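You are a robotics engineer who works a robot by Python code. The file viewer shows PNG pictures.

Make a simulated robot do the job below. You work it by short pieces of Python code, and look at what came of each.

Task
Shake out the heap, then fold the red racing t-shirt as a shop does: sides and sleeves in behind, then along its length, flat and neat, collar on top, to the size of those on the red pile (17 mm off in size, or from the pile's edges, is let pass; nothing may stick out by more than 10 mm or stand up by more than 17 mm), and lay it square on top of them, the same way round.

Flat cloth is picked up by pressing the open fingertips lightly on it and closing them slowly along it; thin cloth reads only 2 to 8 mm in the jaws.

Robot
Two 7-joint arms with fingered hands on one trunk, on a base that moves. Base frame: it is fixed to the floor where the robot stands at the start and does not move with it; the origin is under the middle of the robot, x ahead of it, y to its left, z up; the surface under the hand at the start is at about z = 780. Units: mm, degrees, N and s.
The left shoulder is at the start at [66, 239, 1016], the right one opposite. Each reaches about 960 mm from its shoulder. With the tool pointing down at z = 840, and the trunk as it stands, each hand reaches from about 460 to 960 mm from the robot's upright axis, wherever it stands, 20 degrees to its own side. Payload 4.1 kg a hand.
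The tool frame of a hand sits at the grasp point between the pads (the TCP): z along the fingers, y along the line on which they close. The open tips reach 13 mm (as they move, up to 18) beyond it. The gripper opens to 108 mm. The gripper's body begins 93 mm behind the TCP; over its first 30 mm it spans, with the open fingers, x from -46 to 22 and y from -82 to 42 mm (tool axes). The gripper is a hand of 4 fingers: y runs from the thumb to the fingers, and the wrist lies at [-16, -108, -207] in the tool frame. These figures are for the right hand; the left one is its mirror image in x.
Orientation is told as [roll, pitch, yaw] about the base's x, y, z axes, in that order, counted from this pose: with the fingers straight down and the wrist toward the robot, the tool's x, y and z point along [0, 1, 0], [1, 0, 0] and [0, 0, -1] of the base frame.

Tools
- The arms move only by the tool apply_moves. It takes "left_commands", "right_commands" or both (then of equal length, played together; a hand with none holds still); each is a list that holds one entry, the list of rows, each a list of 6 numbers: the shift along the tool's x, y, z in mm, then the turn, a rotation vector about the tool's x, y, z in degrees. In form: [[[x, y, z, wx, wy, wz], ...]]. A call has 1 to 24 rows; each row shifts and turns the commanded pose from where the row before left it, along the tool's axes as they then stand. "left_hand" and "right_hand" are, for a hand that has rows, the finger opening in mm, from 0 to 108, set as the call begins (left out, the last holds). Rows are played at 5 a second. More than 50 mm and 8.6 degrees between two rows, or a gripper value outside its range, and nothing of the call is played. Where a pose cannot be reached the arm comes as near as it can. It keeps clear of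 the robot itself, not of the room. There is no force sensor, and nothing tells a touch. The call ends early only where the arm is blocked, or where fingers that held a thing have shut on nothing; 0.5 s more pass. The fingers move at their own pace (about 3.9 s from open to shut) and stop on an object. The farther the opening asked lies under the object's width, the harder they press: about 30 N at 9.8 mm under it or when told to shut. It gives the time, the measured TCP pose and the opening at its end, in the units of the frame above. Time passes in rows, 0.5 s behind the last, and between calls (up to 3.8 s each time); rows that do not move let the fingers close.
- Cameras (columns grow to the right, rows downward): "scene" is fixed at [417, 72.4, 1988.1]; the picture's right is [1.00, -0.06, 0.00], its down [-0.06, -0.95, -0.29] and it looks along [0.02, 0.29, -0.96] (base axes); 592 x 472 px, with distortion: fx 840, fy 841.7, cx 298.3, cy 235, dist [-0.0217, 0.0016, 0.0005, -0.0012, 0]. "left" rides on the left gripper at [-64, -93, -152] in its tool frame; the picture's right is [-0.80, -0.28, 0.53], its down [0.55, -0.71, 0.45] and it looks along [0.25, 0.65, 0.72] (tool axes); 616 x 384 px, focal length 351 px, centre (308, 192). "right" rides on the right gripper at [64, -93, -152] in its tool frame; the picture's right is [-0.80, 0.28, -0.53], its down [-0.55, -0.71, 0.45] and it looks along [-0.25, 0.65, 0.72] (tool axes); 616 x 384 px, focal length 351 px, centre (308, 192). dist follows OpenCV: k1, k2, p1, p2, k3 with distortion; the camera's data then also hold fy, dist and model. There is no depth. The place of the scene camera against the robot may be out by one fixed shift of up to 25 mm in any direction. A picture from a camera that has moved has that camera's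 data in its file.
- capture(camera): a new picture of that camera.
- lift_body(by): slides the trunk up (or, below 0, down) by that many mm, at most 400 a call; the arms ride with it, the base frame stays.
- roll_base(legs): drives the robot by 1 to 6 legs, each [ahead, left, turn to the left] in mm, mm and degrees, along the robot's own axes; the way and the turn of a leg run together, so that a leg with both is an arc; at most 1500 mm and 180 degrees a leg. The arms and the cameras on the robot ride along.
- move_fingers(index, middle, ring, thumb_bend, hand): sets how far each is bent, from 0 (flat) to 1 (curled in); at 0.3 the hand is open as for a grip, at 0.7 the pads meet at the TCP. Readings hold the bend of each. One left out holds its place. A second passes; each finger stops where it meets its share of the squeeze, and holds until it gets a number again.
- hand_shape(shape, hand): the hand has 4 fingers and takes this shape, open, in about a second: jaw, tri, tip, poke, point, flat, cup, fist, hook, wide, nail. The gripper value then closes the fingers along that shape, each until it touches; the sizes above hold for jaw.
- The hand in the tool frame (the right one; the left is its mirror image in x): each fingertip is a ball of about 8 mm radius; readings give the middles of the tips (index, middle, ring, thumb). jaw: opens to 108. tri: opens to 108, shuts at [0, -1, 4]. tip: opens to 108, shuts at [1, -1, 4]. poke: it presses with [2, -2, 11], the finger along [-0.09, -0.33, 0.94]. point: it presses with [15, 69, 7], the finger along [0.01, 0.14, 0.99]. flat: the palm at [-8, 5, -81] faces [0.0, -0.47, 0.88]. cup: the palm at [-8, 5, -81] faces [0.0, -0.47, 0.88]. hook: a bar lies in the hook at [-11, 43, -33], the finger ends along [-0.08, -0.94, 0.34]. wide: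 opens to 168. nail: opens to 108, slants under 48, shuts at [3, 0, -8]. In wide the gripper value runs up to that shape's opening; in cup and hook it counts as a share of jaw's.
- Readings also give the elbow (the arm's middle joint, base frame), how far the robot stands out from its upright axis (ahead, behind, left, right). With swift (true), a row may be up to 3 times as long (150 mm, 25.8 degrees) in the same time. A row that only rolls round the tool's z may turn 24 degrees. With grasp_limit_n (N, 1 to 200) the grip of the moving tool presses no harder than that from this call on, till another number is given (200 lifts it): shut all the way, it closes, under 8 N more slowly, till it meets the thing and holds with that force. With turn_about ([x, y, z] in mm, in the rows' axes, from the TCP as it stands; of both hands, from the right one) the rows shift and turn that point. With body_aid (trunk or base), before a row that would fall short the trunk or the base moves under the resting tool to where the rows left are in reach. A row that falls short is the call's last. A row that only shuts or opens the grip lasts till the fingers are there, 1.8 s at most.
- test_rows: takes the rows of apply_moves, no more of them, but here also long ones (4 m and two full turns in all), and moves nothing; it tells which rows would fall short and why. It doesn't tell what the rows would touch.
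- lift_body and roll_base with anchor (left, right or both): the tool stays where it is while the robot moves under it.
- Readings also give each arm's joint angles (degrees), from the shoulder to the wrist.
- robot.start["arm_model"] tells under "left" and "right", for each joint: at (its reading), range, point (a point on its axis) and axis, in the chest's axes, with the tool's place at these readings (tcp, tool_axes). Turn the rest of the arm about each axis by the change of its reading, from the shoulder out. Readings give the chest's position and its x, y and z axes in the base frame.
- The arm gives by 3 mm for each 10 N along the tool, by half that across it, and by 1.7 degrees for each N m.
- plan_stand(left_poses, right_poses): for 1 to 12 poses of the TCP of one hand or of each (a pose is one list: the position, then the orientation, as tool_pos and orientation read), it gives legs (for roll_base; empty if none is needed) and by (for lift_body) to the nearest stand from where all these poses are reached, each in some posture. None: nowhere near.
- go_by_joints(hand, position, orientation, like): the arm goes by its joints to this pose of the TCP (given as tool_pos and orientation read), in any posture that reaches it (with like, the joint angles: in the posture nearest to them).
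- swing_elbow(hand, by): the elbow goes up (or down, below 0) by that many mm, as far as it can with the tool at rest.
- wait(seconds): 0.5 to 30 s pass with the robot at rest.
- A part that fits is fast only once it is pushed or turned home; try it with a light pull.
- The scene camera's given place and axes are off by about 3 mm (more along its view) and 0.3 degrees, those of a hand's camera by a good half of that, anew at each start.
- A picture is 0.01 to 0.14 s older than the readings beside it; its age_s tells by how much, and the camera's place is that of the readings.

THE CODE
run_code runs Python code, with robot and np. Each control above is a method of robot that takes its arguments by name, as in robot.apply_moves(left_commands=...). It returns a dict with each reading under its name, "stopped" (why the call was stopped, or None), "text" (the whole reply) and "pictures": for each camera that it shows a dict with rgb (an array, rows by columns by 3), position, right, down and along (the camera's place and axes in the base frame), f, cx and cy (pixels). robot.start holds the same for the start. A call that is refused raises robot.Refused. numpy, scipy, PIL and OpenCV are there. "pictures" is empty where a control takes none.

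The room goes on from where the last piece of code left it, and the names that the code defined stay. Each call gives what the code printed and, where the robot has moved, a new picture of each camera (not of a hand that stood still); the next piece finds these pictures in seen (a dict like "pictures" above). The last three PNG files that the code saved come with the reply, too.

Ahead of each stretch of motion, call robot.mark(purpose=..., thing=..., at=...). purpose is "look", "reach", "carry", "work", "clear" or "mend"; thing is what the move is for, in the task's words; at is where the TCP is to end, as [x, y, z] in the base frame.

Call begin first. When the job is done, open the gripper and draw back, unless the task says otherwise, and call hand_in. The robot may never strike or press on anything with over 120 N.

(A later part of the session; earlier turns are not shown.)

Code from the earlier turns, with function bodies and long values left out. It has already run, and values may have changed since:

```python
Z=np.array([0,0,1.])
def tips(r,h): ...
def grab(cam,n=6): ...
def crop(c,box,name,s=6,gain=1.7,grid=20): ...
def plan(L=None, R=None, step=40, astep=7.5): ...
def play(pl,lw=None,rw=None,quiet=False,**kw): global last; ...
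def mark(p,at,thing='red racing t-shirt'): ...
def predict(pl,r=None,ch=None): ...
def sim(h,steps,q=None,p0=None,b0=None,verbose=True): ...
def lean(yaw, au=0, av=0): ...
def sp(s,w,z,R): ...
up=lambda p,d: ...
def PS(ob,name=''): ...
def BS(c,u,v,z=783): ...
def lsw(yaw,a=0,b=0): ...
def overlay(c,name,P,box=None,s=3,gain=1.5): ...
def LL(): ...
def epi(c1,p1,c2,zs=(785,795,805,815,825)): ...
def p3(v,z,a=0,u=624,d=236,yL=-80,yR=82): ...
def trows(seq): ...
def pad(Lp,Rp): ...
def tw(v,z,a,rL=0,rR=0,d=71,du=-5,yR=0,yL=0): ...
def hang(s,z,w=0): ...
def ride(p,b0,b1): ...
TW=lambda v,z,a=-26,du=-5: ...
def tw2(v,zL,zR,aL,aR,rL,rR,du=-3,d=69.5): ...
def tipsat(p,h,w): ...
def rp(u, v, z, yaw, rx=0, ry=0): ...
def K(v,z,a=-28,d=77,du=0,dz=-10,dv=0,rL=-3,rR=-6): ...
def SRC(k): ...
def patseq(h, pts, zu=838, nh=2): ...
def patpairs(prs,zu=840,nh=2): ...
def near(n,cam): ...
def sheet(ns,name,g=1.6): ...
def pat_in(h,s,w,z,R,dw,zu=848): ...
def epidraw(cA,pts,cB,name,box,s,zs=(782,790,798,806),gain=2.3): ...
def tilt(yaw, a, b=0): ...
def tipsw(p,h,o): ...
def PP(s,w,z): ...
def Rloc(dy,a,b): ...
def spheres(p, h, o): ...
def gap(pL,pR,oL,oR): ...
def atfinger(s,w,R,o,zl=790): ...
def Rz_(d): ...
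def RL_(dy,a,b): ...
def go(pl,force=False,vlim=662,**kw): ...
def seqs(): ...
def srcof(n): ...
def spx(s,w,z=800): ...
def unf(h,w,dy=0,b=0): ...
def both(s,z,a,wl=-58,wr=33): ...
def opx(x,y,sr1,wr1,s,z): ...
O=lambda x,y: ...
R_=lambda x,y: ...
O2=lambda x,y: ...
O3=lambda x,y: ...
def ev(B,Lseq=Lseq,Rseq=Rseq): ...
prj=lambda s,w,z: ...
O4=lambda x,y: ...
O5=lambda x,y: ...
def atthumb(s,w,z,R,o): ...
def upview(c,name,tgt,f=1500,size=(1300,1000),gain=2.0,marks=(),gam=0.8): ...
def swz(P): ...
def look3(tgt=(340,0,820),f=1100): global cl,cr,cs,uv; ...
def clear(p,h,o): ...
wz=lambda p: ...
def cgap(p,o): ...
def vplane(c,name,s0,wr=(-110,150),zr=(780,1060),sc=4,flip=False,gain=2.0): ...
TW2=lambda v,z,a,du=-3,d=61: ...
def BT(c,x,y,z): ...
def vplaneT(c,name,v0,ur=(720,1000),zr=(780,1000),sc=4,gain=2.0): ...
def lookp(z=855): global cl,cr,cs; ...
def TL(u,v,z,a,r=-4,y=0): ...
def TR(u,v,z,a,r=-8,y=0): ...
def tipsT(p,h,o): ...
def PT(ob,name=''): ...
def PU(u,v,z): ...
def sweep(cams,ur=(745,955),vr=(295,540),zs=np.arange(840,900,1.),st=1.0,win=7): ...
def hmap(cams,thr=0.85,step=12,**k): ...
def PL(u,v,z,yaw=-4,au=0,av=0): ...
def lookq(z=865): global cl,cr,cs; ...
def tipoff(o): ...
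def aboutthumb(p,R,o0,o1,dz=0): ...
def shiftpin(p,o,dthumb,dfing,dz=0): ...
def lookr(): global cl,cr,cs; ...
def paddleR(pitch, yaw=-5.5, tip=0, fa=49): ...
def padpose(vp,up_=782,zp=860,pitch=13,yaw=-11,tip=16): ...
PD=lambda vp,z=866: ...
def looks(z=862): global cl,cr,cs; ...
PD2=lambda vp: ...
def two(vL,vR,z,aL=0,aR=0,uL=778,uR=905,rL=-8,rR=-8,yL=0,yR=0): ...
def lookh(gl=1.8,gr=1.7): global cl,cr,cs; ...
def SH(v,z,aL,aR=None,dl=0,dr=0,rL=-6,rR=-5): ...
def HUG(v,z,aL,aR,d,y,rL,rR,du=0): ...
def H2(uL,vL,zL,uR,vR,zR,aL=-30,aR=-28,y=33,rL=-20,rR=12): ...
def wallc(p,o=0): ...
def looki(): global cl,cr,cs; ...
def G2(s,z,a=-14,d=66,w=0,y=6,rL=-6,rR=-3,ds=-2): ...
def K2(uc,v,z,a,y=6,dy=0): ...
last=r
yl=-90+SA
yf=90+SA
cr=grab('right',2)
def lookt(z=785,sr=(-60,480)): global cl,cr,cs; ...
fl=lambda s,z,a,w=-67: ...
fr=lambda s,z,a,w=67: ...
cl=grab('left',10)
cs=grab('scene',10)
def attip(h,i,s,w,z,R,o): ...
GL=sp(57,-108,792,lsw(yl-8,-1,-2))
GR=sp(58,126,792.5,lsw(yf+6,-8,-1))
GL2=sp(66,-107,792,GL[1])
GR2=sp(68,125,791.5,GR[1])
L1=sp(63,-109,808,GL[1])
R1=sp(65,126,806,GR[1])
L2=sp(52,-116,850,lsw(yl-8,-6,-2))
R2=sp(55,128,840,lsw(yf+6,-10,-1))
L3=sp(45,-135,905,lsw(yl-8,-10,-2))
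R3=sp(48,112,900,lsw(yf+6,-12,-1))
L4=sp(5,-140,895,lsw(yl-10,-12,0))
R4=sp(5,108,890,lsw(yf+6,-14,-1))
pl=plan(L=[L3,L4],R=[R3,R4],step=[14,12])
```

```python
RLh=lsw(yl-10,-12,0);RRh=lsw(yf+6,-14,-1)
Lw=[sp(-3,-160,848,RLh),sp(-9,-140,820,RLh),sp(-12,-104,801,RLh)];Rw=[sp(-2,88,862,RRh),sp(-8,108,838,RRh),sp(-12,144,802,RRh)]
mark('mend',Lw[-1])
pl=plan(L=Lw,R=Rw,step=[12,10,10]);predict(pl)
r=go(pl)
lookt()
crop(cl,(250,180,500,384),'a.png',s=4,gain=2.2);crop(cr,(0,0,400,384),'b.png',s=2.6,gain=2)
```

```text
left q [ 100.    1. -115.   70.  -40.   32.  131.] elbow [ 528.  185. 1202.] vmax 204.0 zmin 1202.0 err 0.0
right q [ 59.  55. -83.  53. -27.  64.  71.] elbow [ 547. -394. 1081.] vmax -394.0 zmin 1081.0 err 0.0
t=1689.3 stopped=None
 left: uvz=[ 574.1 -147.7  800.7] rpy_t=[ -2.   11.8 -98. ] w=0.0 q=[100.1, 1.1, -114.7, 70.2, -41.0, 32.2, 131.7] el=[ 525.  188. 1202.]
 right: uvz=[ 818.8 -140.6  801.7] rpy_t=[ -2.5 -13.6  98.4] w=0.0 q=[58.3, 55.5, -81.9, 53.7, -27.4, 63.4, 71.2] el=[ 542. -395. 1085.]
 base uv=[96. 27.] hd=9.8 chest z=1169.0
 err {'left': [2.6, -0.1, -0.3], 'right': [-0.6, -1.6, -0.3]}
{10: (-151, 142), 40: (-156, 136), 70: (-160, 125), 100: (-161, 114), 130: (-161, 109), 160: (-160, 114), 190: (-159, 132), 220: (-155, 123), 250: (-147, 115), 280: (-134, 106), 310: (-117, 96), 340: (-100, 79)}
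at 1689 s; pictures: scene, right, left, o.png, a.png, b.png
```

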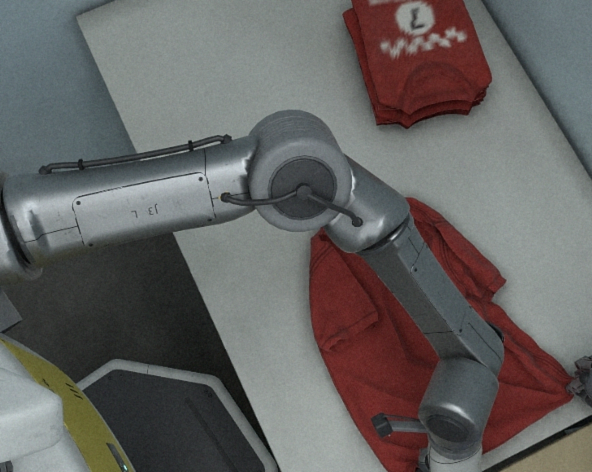

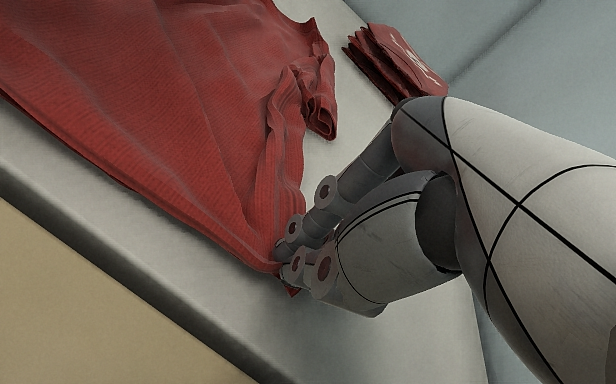

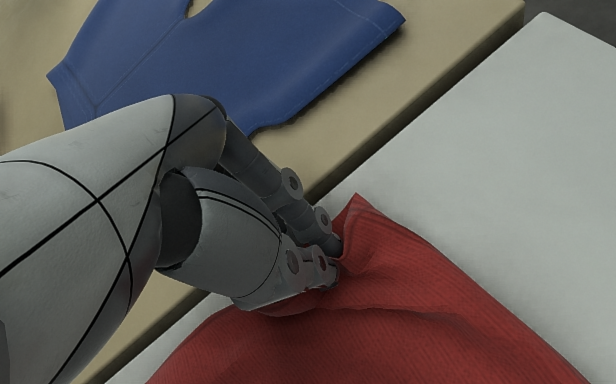

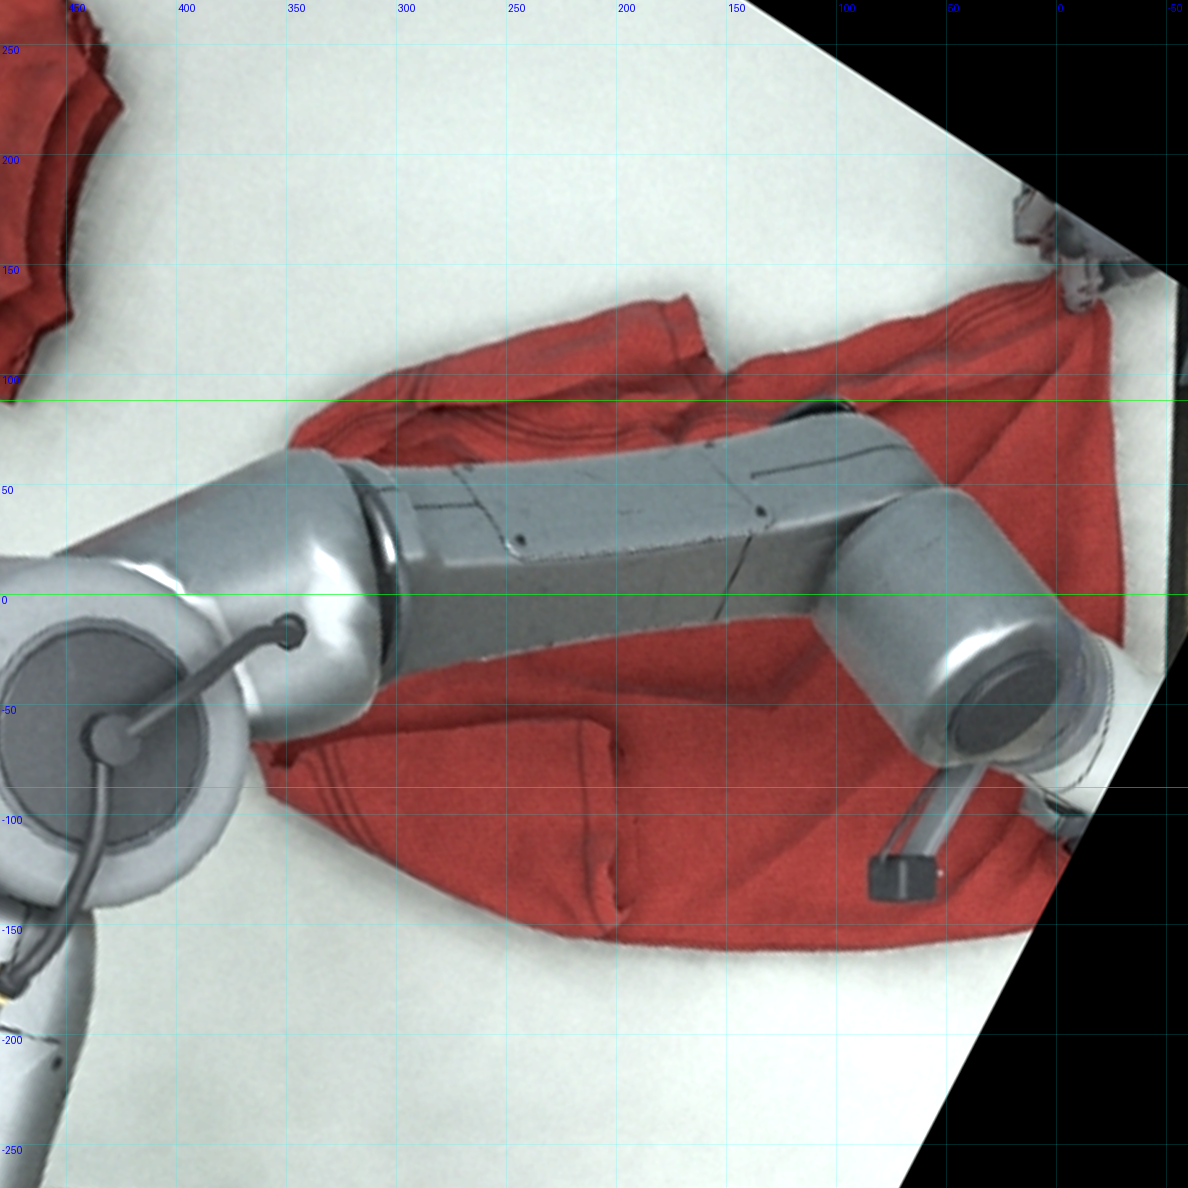

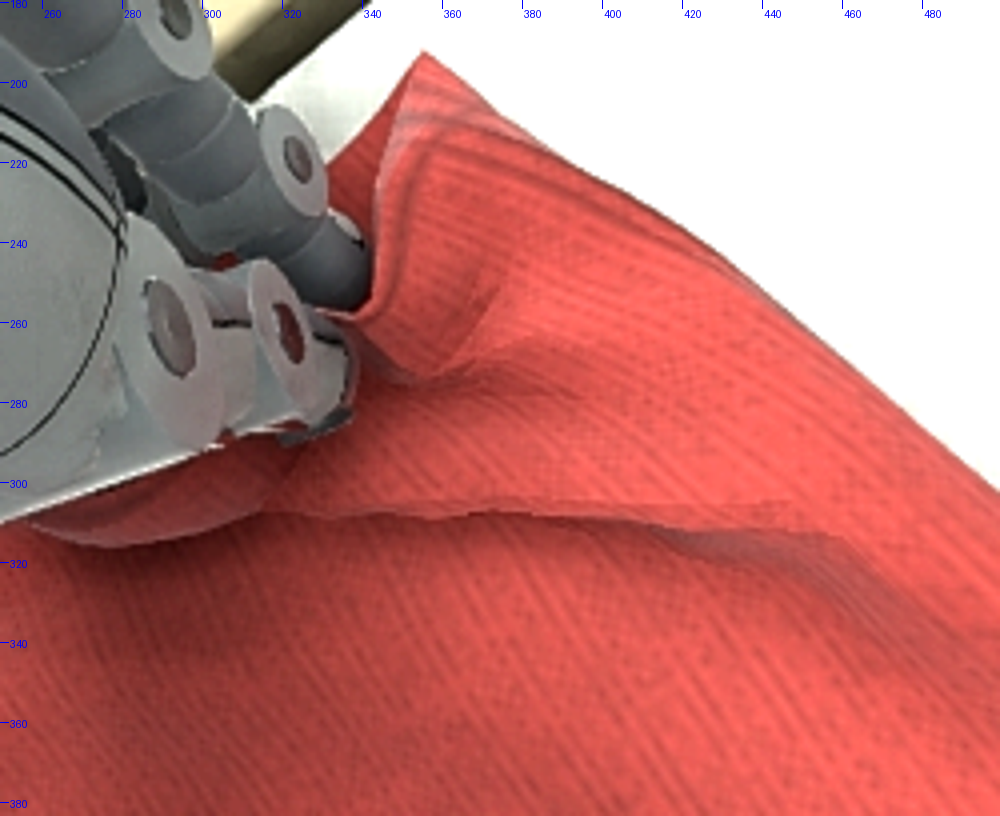

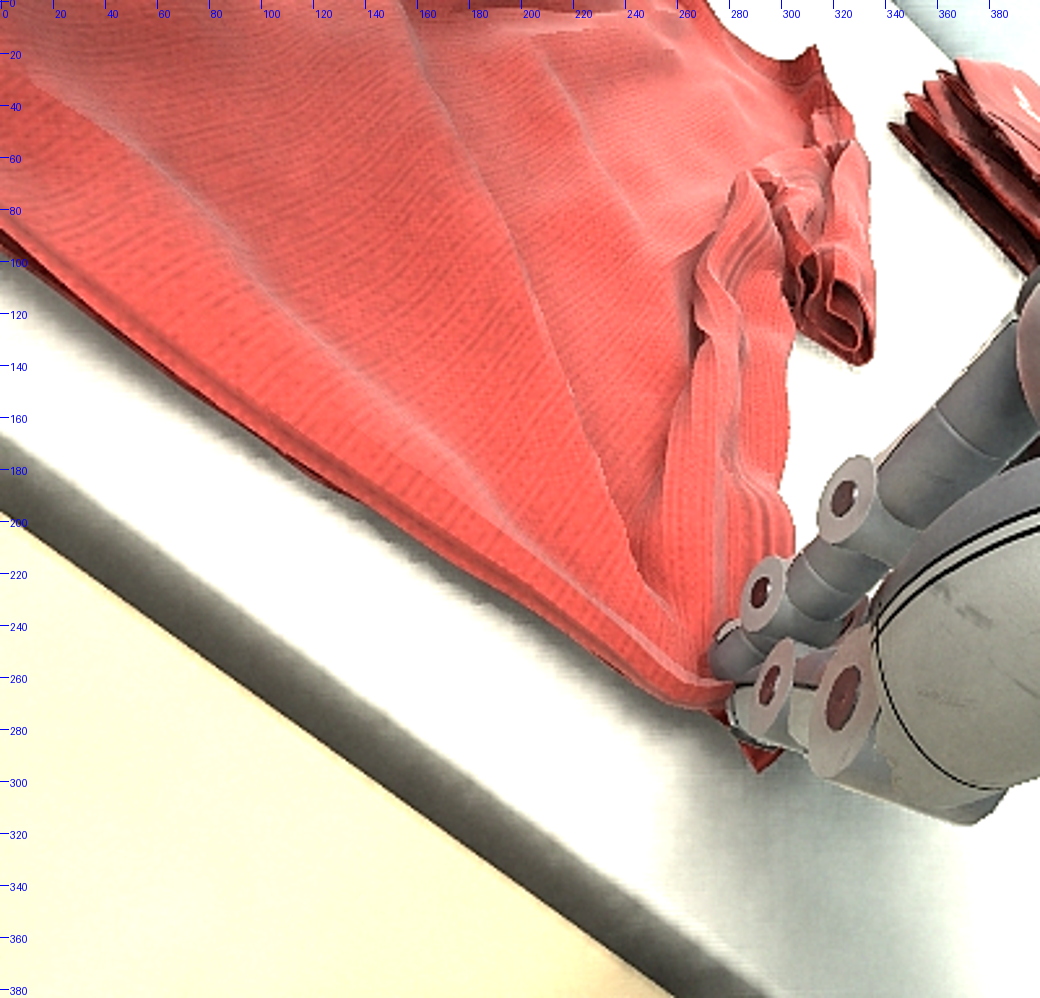

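```python
fl=lambda s,z,a=-12,w=-104:sp(s,w,z,lsw(yl-10,a,0))
fr=lambda s,z,a=-14,w=144:sp(s,w,z,lsw(yf+6,a,-1))
Lw=[fl(-13,800),fl(-15,801),fl(-18,802,-9),fl(-22,802,-6),fl(-28,802,-3),fl(-35,802,0),fl(-42,803,2),fl(-46,812,2),fl(-44,832,0),fl(-30,856,-2)]
Rw=[fr(-13,801),fr(-15,802),fr(-18,802,-11),fr(-22,802,-8),fr(-28,802,-5),fr(-35,802,-3),fr(-42,803,-2),fr(-46,812,-2),fr(-44,832,-3),fr(-30,856,-4)]
mark('clear',Rw[-1])
r=go({'left':Lw,'right':Rw},lw=26,rw=26,quiet=True)
HL=sp(205,-175,870,lsw(yl,-2,-4));HR=sp(140,150,870,lsw(yf+8,-6,0))
pl=plan(L=[HL],R=[HR],step=30,astep=5);predict(pl)
mark('reach',HL,thing='cuffs of the red racing t-shirt')
r=go(pl,lw=36,rw=40)
lookt()
crop(cl,(200,60,520,384),'a.png',s=3,gain=2.2);crop(cr,(60,60,400,384),'b.png',s=3,gain=2)
```

```text
left q [ 110.   36. -131.  119.  -55.   -1.  139.] elbow [ 489.  386. 1333.] vmax 386.0 zmin 1229.0 err 0.0
right q [ 74.  46. -88.  57. -37.  57.  93.] elbow [ 596. -311. 1134.] vmax -311.0 zmin 1134.0 err 0.0
t=1694.7 stopped=None
 left: uvz=[494.1  66.1 869.7] rpy_t=[  3.9   2.1 -87.8] w=35.6 q=[111.5, 35.1, -131.6, 119.7, -51.8, -2.2, 137.6] el=[ 486.  383. 1337.]
 right: uvz=[820.2  11.5 869.4] rpy_t=[ -1.1  -5.8 100.1] w=38.2 q=[73.4, 46.5, -87.6, 58.5, -37.4, 57.0, 93.0] el=[ 591. -313. 1137.]
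 base uv=[96. 27.] hd=9.8 chest z=1169.0
 err {'left': [1.2, -0.7, -0.3], 'right': [0.2, -1.7, -0.6]}
{10: (-152, 137), 40: (-158, 130), 70: (-160, 124), 100: (-162, 116), 130: (-162, 110), 160: (-145, 115), 190: (-119, 134), 220: (-110, 125), 250: (-110, 115), 280: (-102, 106), 310: (-102, 96), 340: (-98, 79), 370: (-60, -45)}
at 1695 s; pictures: scene, right, left, o.png, a.png, b.png
```

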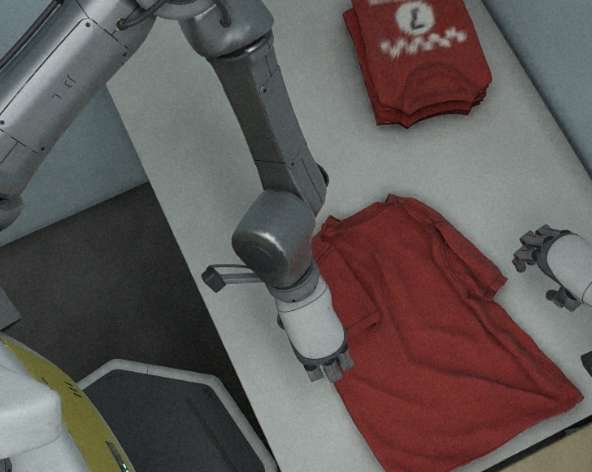

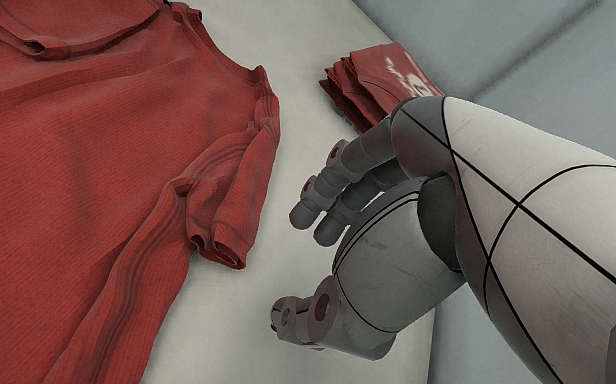

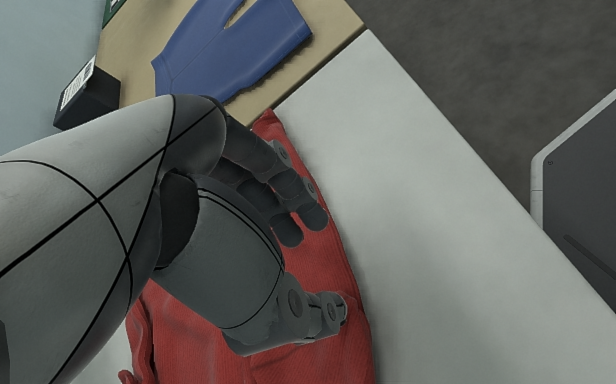

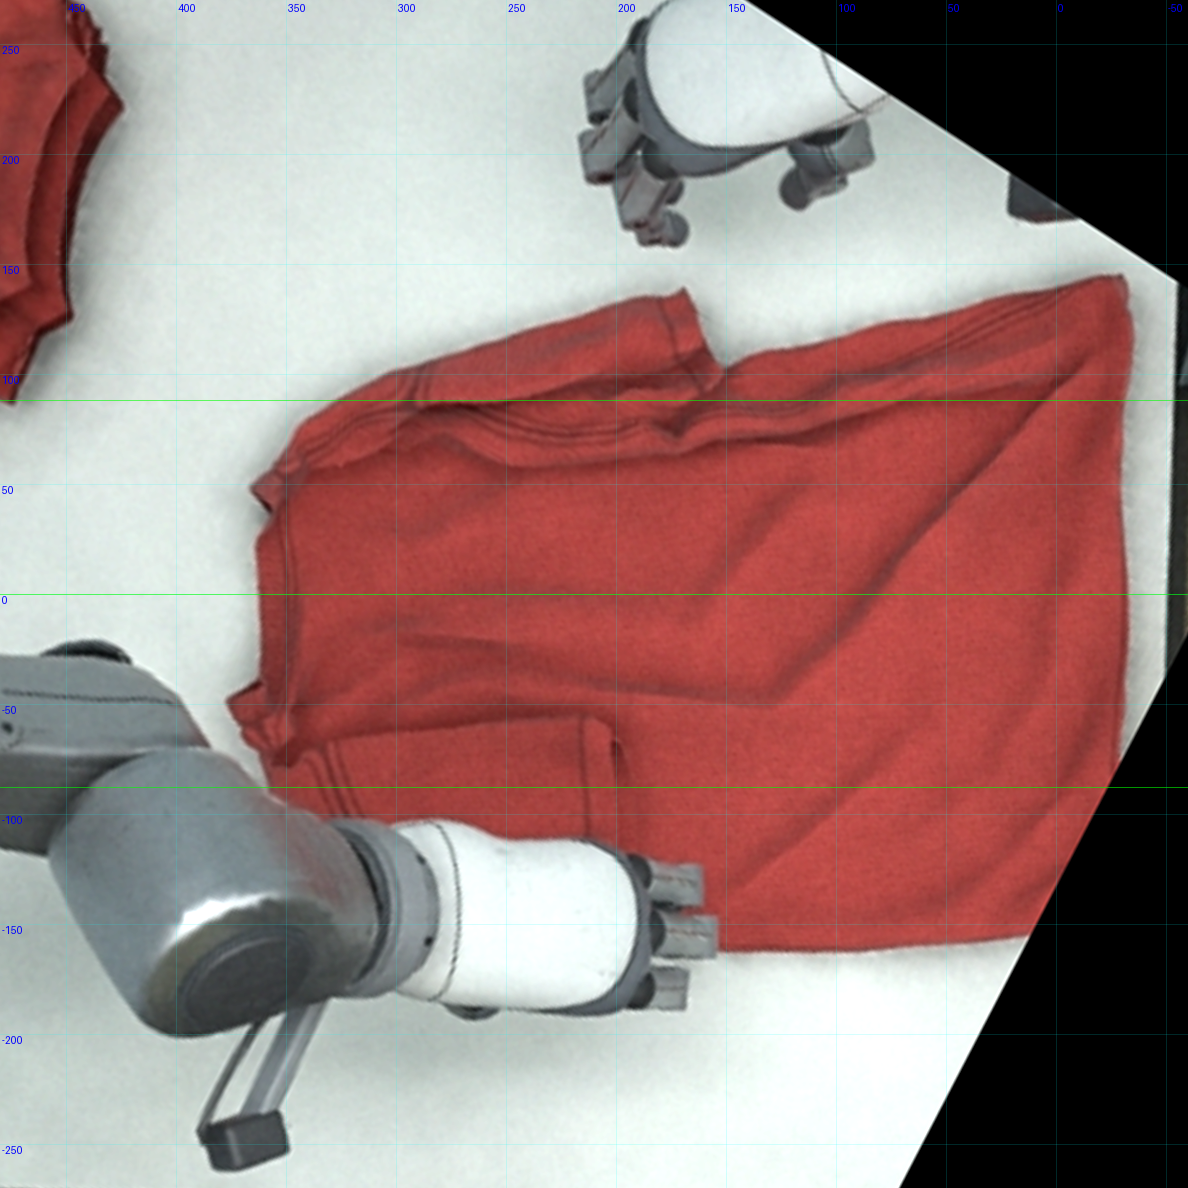

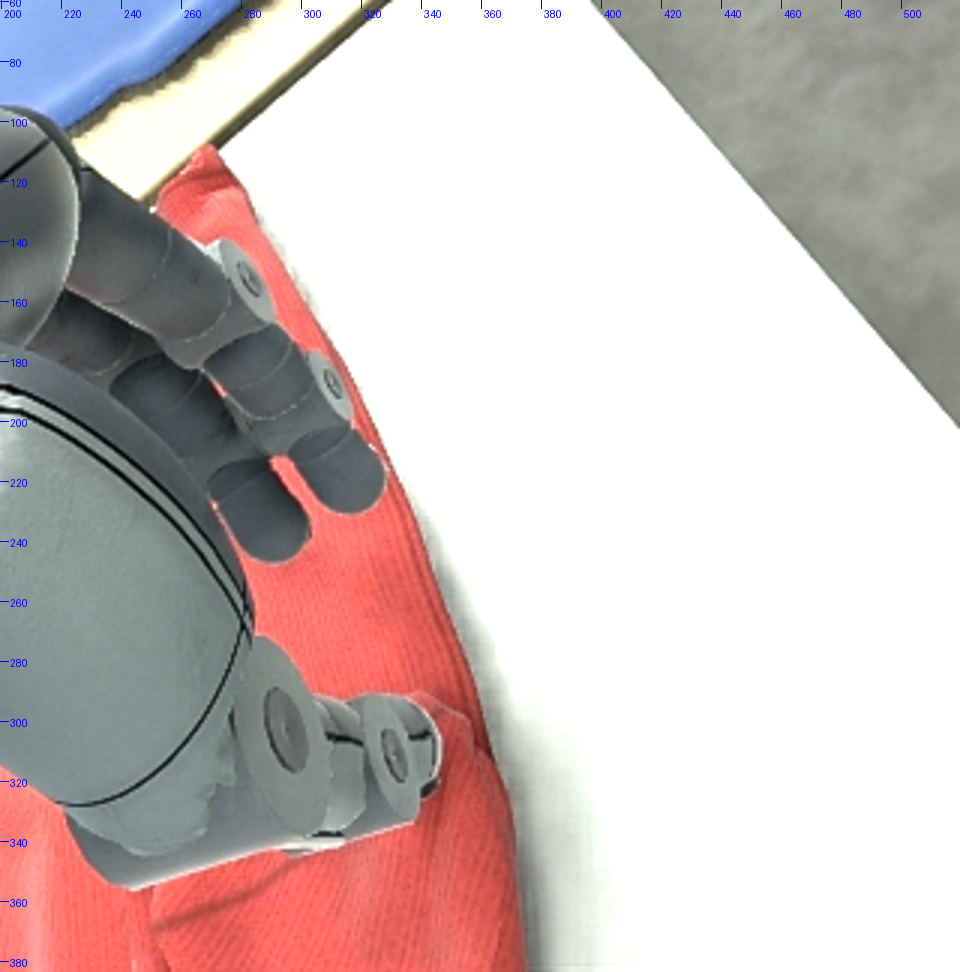

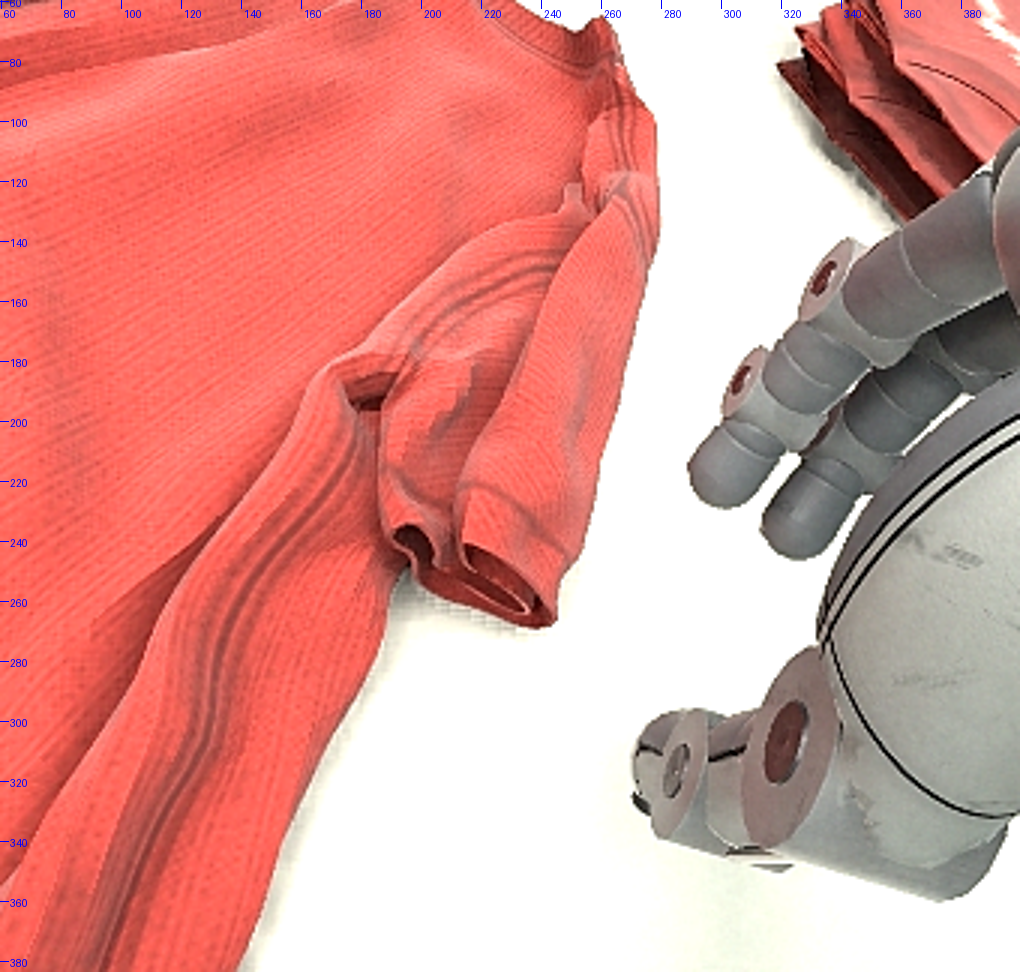

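```python
crop(cr,(0,0,120,90),'b.png',s=9,gain=2.2,grid=10)
crop(cs,(330,290,410,360),'a.png',s=12,gain=2.2,grid=10)
print([BS(cl,*p,784) for p in [(269,108),(281,124),(297,158),(252,125)]],[BS(cl,*p,795) for p in [(269,108),(281,124),(297,158),(252,125)]])
GRn=sp(-24,-141,792,lean(163,-2))
print(tipsw(GRn,'right',24))
sim('right',[(sp(40,0,880,lean(135,-4)),None),(up(GRn,50),None),(GRn,None),(sp(-24,-158,800,lean(163,-2)),None),(sp(-24,-65,806,lean(163,14)),None)])
sim('left',[(sp(207,-68,800,lean(-98)),None),(sp(260,48,812,lean(-42)),None)])
```

```text
[array([ -54., -146.]), array([ -16., -152.]), array([  43., -154.]), array([ -51., -117.])] [array([ -38., -151.]), array([  -1., -157.]), array([  55., -158.]), array([ -35., -123.])]
[[-26.0, -162.0, 787.3], [-8.0, -157.0, 787.4], [9.0, -151.0, 791.6], [-30.0, -121.0, 789.9]]
  r [674. -92. 880.] q [ 74.  63. -90.  86. -50.  68.  76.] el [ 542. -404. 1182.] vmax -326 marg 47 err 0.0
  r [ 535. -161.  842.] q [ 69.  72. -94. 107. -60.  73.  62.] el [ 504. -453. 1184.] vmax -419 marg 37 err 0.0
  r [ 535. -161.  792.] q [ 65.  68. -95. 103. -63.  69.  60.] el [ 510. -444. 1156.] vmax -444 marg 41 err 0.0
  r [ 518. -161.  800.] q [ 66.  70. -95. 107. -64.  68.  62.] el [ 505. -451. 1162.] vmax -451 marg 37 err 0.0
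  r [ 611. -158.  806.] q [ 67.  57. -95.  74. -48.  92.  48.] el [ 551. -384. 1125.] vmax -384 marg 23 err 0.0
  l [600.  73. 800.] q [  84.   35. -110.   89.  -41.   30.  104.] el [ 494.  434. 1171.] vmax 439 marg 26 err 0.0
  l [714. 130. 812.] q [ 100.   32. -135.   90.  -25.   -4.  145.] el [ 503.  395. 1263.] vmax 442 marg 12 err 0.0
at 1695 s; pictures: b.png, a.png
```

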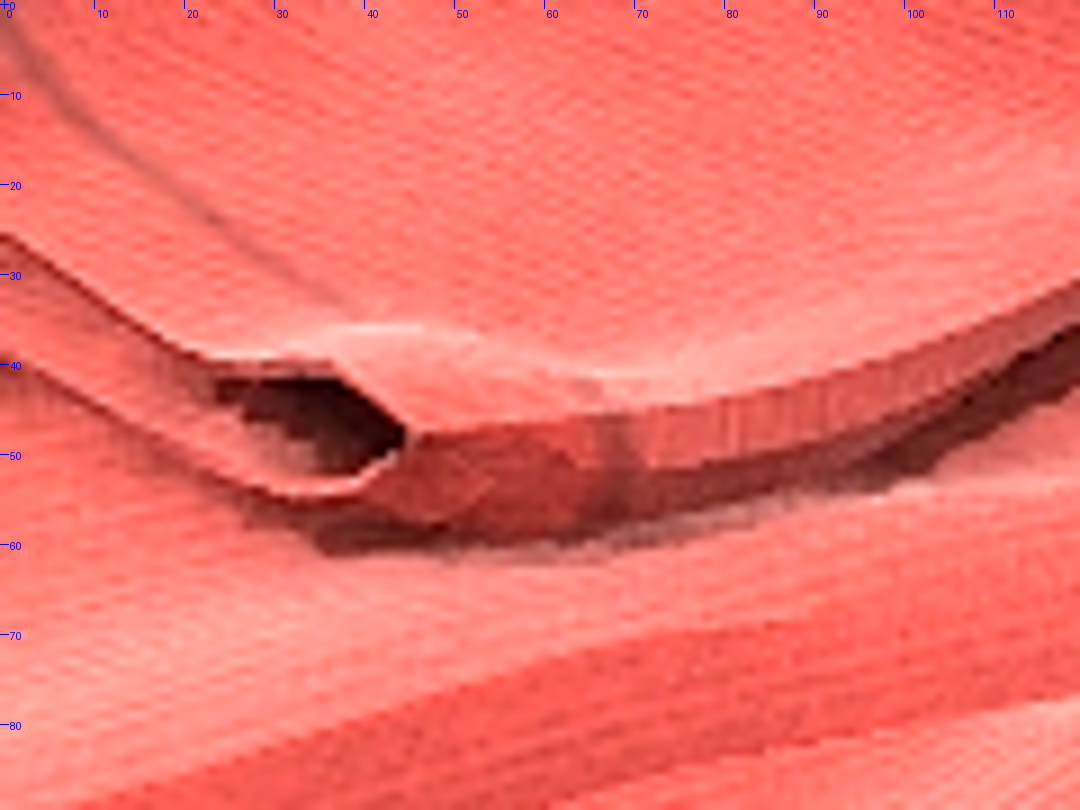

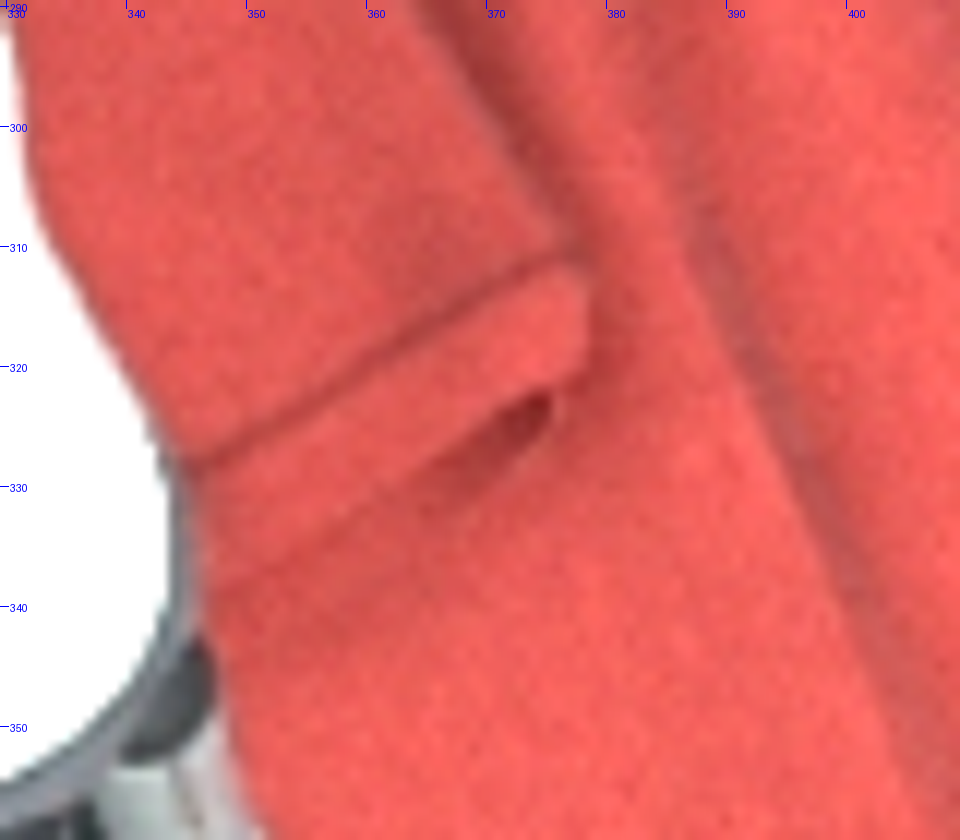

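```python
PS([(cs,375,322),(cr,37,40)],'upper lip');PS([(cs,374,328),(cr,33,54)],'lower lip');PS([(cs,378.5,316),(cr,47,48)],'tip');PS([(cs,377,310),(cr,67,44)],'stitch')
GLn=sp(211,-72,801,lean(-98,-1,-2));GRn=sp(-24,-146,792,lean(163,-2))
mark('reach',GLn,thing='near sleeve and hem corner of the red racing t-shirt')
pl=plan(L=[sp(208,-110,865,lean(-94,-2,-2)),up(GLn,42)],R=[sp(30,-20,880,lean(138,-4)),up(GRn,48)],step=[30,24],astep=6);predict(pl);print(min(gap(a,b,30,30)[0] for a,b in zip(pl['left'],pl['right'])))
r=go(pl,lw=26,rw=26)
cl=grab('left',4);cr=grab('right',4)
overlay(cl,'a.png',tips(last,'left')-Z*42,box=(200,130,490,384),s=3.6,gain=2)
overlay(cr,'b.png',tips(last,'right')-Z*48,box=(110,130,420,384),s=3.6,gain=1.8)
```

```text
upper lip [199.6 -69.6] [598.5  65.1 801.6] [[0.0, 0.2], [0.6, 0.1]]
lower lip [196.2 -71.4] [596.8  61.6 788.6] [[0.2, -1.4], [-3.6, -0.1]]
tip [203.3 -62. ] [605.9  69.  800. ] [[-0.3, 1.8], [4.6, 0.2]]
stitch [213.2 -59. ] [608.6  79.1 803.2] [[-0.0, 0.4], [0.9, 0.1]]
left q [  90.   39. -111.   95.  -43.   31.  110.] elbow [ 495.  436. 1216.] vmax 439.0 zmin 1216.0 err 0.0
right q [ 69.  72. -94. 109. -61.  71.  65.] elbow [ 513. -459. 1182.] vmax -330.0 zmin 1140.0 err 0.0
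63
t=1697.8 stopped=None
 left: uvz=[596.9  75.8 842.5] rpy_t=[  0.7   2.1 -97.8] w=24.1 q=[89.1, 38.6, -108.2, 94.2, -47.0, 31.9, 112.9] el=[ 491.  441. 1209.]
 right: uvz=[ 529.2 -163.   839.3] rpy_t=[ -0.7   2.  162.9] w=26.3 q=[70.0, 72.6, -95.2, 109.6, -61.0, 70.1, 63.8] el=[ 507. -458. 1190.]
 base uv=[96. 27.] hd=9.8 chest z=1169.8
 err {'left': [1.2, -0.5, -0.5], 'right': [-0.8, -1.9, -0.7]}
at 1698 s; pictures: scene, right, left, a.png, b.png
```

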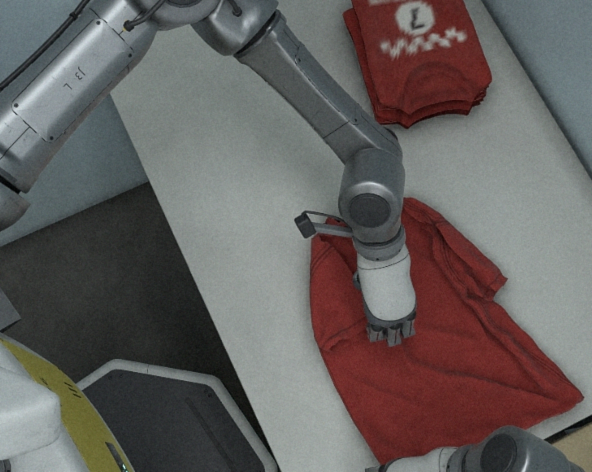

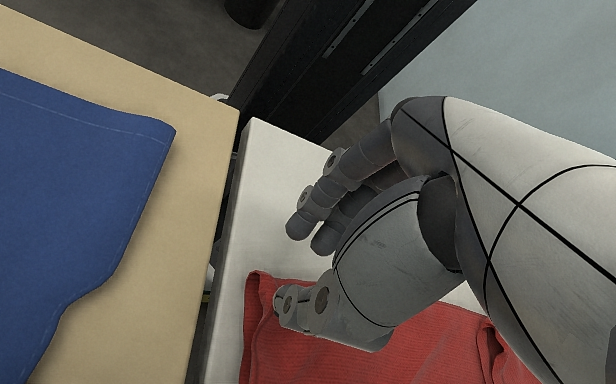

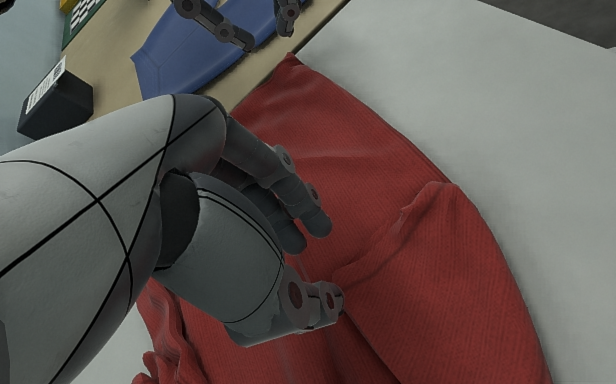

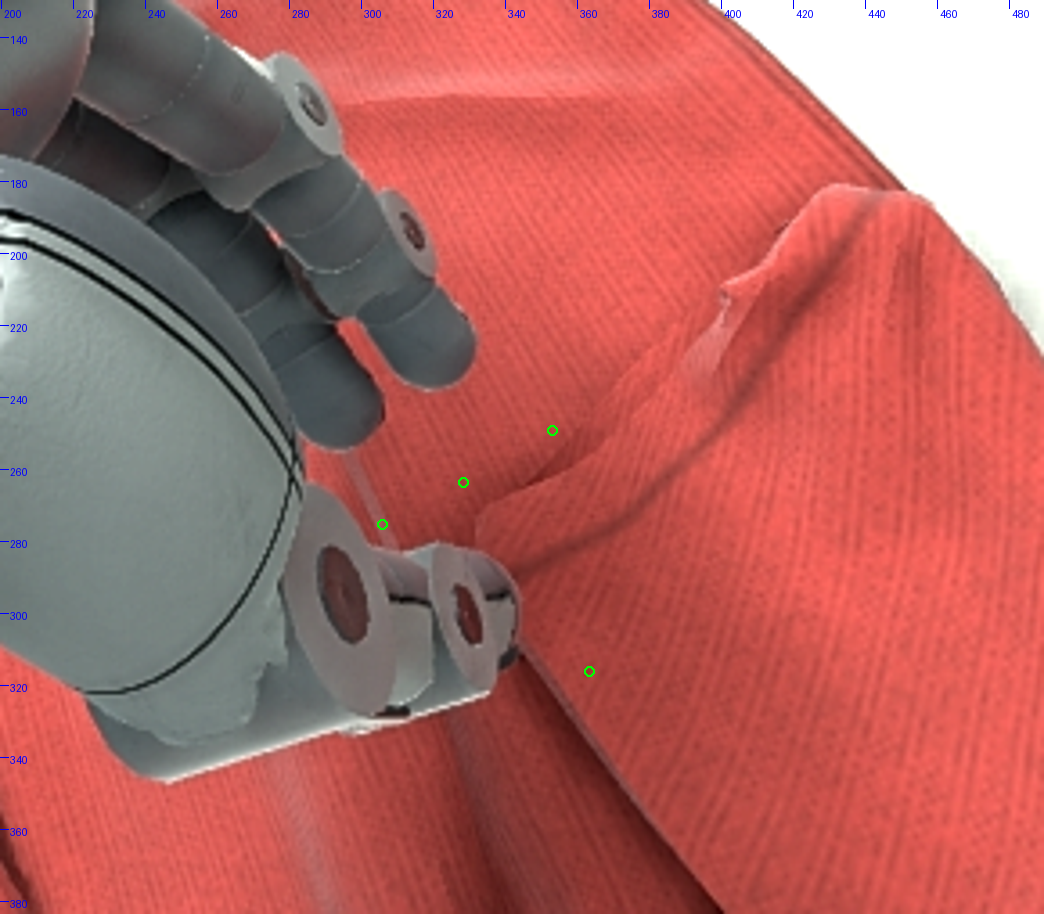

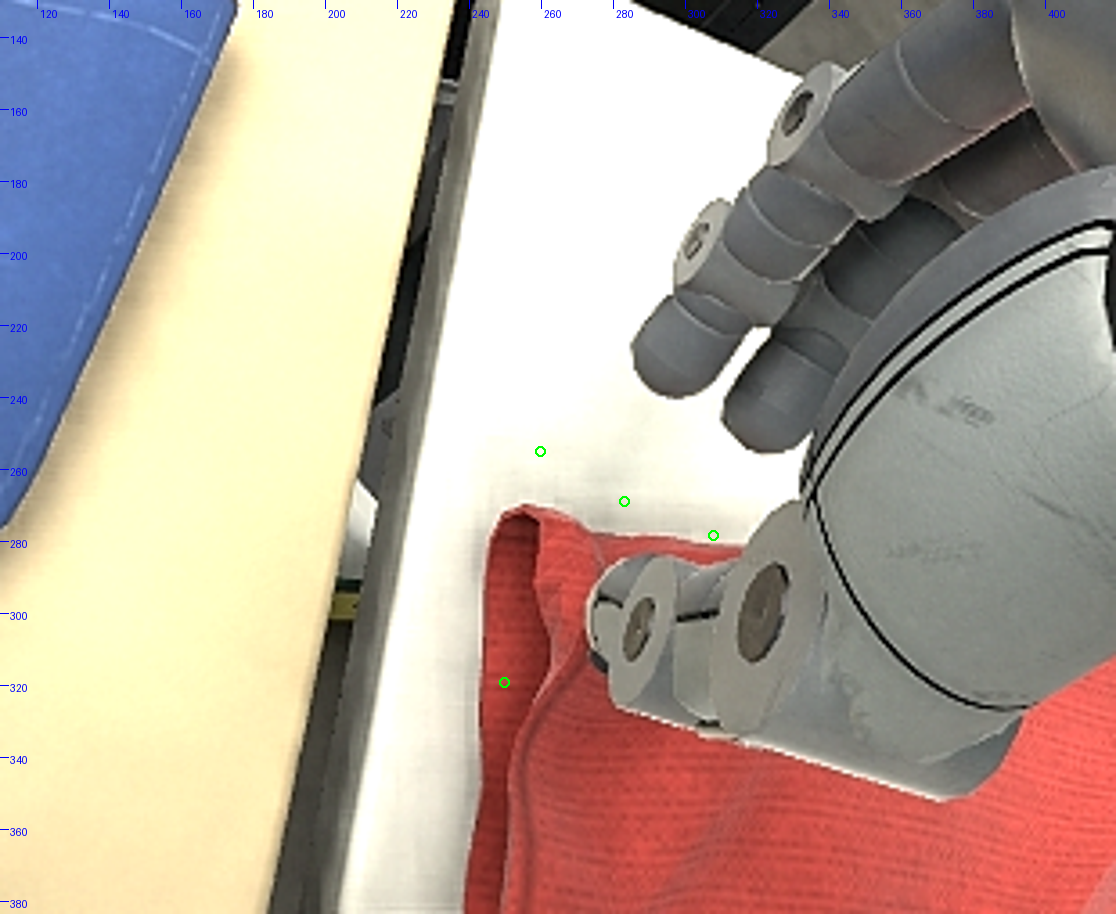

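```python
GLn=sp(210,-72,801,lean(-98,-1,-2));GRn=sp(-13,-147,792,lean(163,-2))
r=go(plan(L=[up(GLn,12),GLn],R=[up(GRn,12),GRn],step=[14,5]),quiet=True)
GL2=sp(216,-71,801,GLn[1]);GR2=sp(-15,-141,792,GRn[1])
pl=plan(L=[GL2],R=[GR2],step=1.6);pl={h:pl[h]+[pl[h][-1]]*3 for h in pl}
r=play(pl,lw=0,rw=0,quiet=True)
L1=sp(217,-69,815,GLn[1]);L2=sp(220,-62,836,lean(-94,0,-2))
R1=sp(-15,-146,801,GRn[1]);R2=sp(-14,-163,806,lean(163,-4))
mark('work',L2,thing='near side of the red racing t-shirt')
r=go(plan(L=[L1,L2],R=[R1,R2],step=[7,8]))
lookt()
crop(cl,(200,100,520,384),'a.png',s=3,gain=2);crop(cr,(150,180,616,384),'b.png',s=2.5,gain=2)
```

```text
t=1705.1 stopped=None
 left: uvz=[607.4  85.3 834.8] rpy_t=[ -0.2   2.  -93.8] w=0.0 q=[88.3, 39.0, -108.8, 92.8, -46.1, 31.0, 114.1] el=[ 489.  446. 1204.]
 right: uvz=[ 511.8 -153.1  805.2] rpy_t=[ -1.    3.6 162.9] w=2.2 q=[67.1, 70.2, -96.1, 111.1, -66.0, 65.1, 66.9] el=[ 513. -452. 1170.]
 base uv=[96. 27.] hd=9.8 chest z=1169.7
 err {'left': [2.0, -0.4, -1.2], 'right': [-0.8, -1.4, -0.8]}
{10: (-79, 119), 40: (-159, 115), 70: (-161, 114), 100: (-162, 108), 130: (-162, 105), 160: (-160, 130), 190: (-154, 130), 220: (-144, 121), 250: (-134, 112), 280: (-123, 102), 310: (-112, 91), 340: (-97, 70)}
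at 1705 s; pictures: scene, right, left, o.png, a.png, b.png
```

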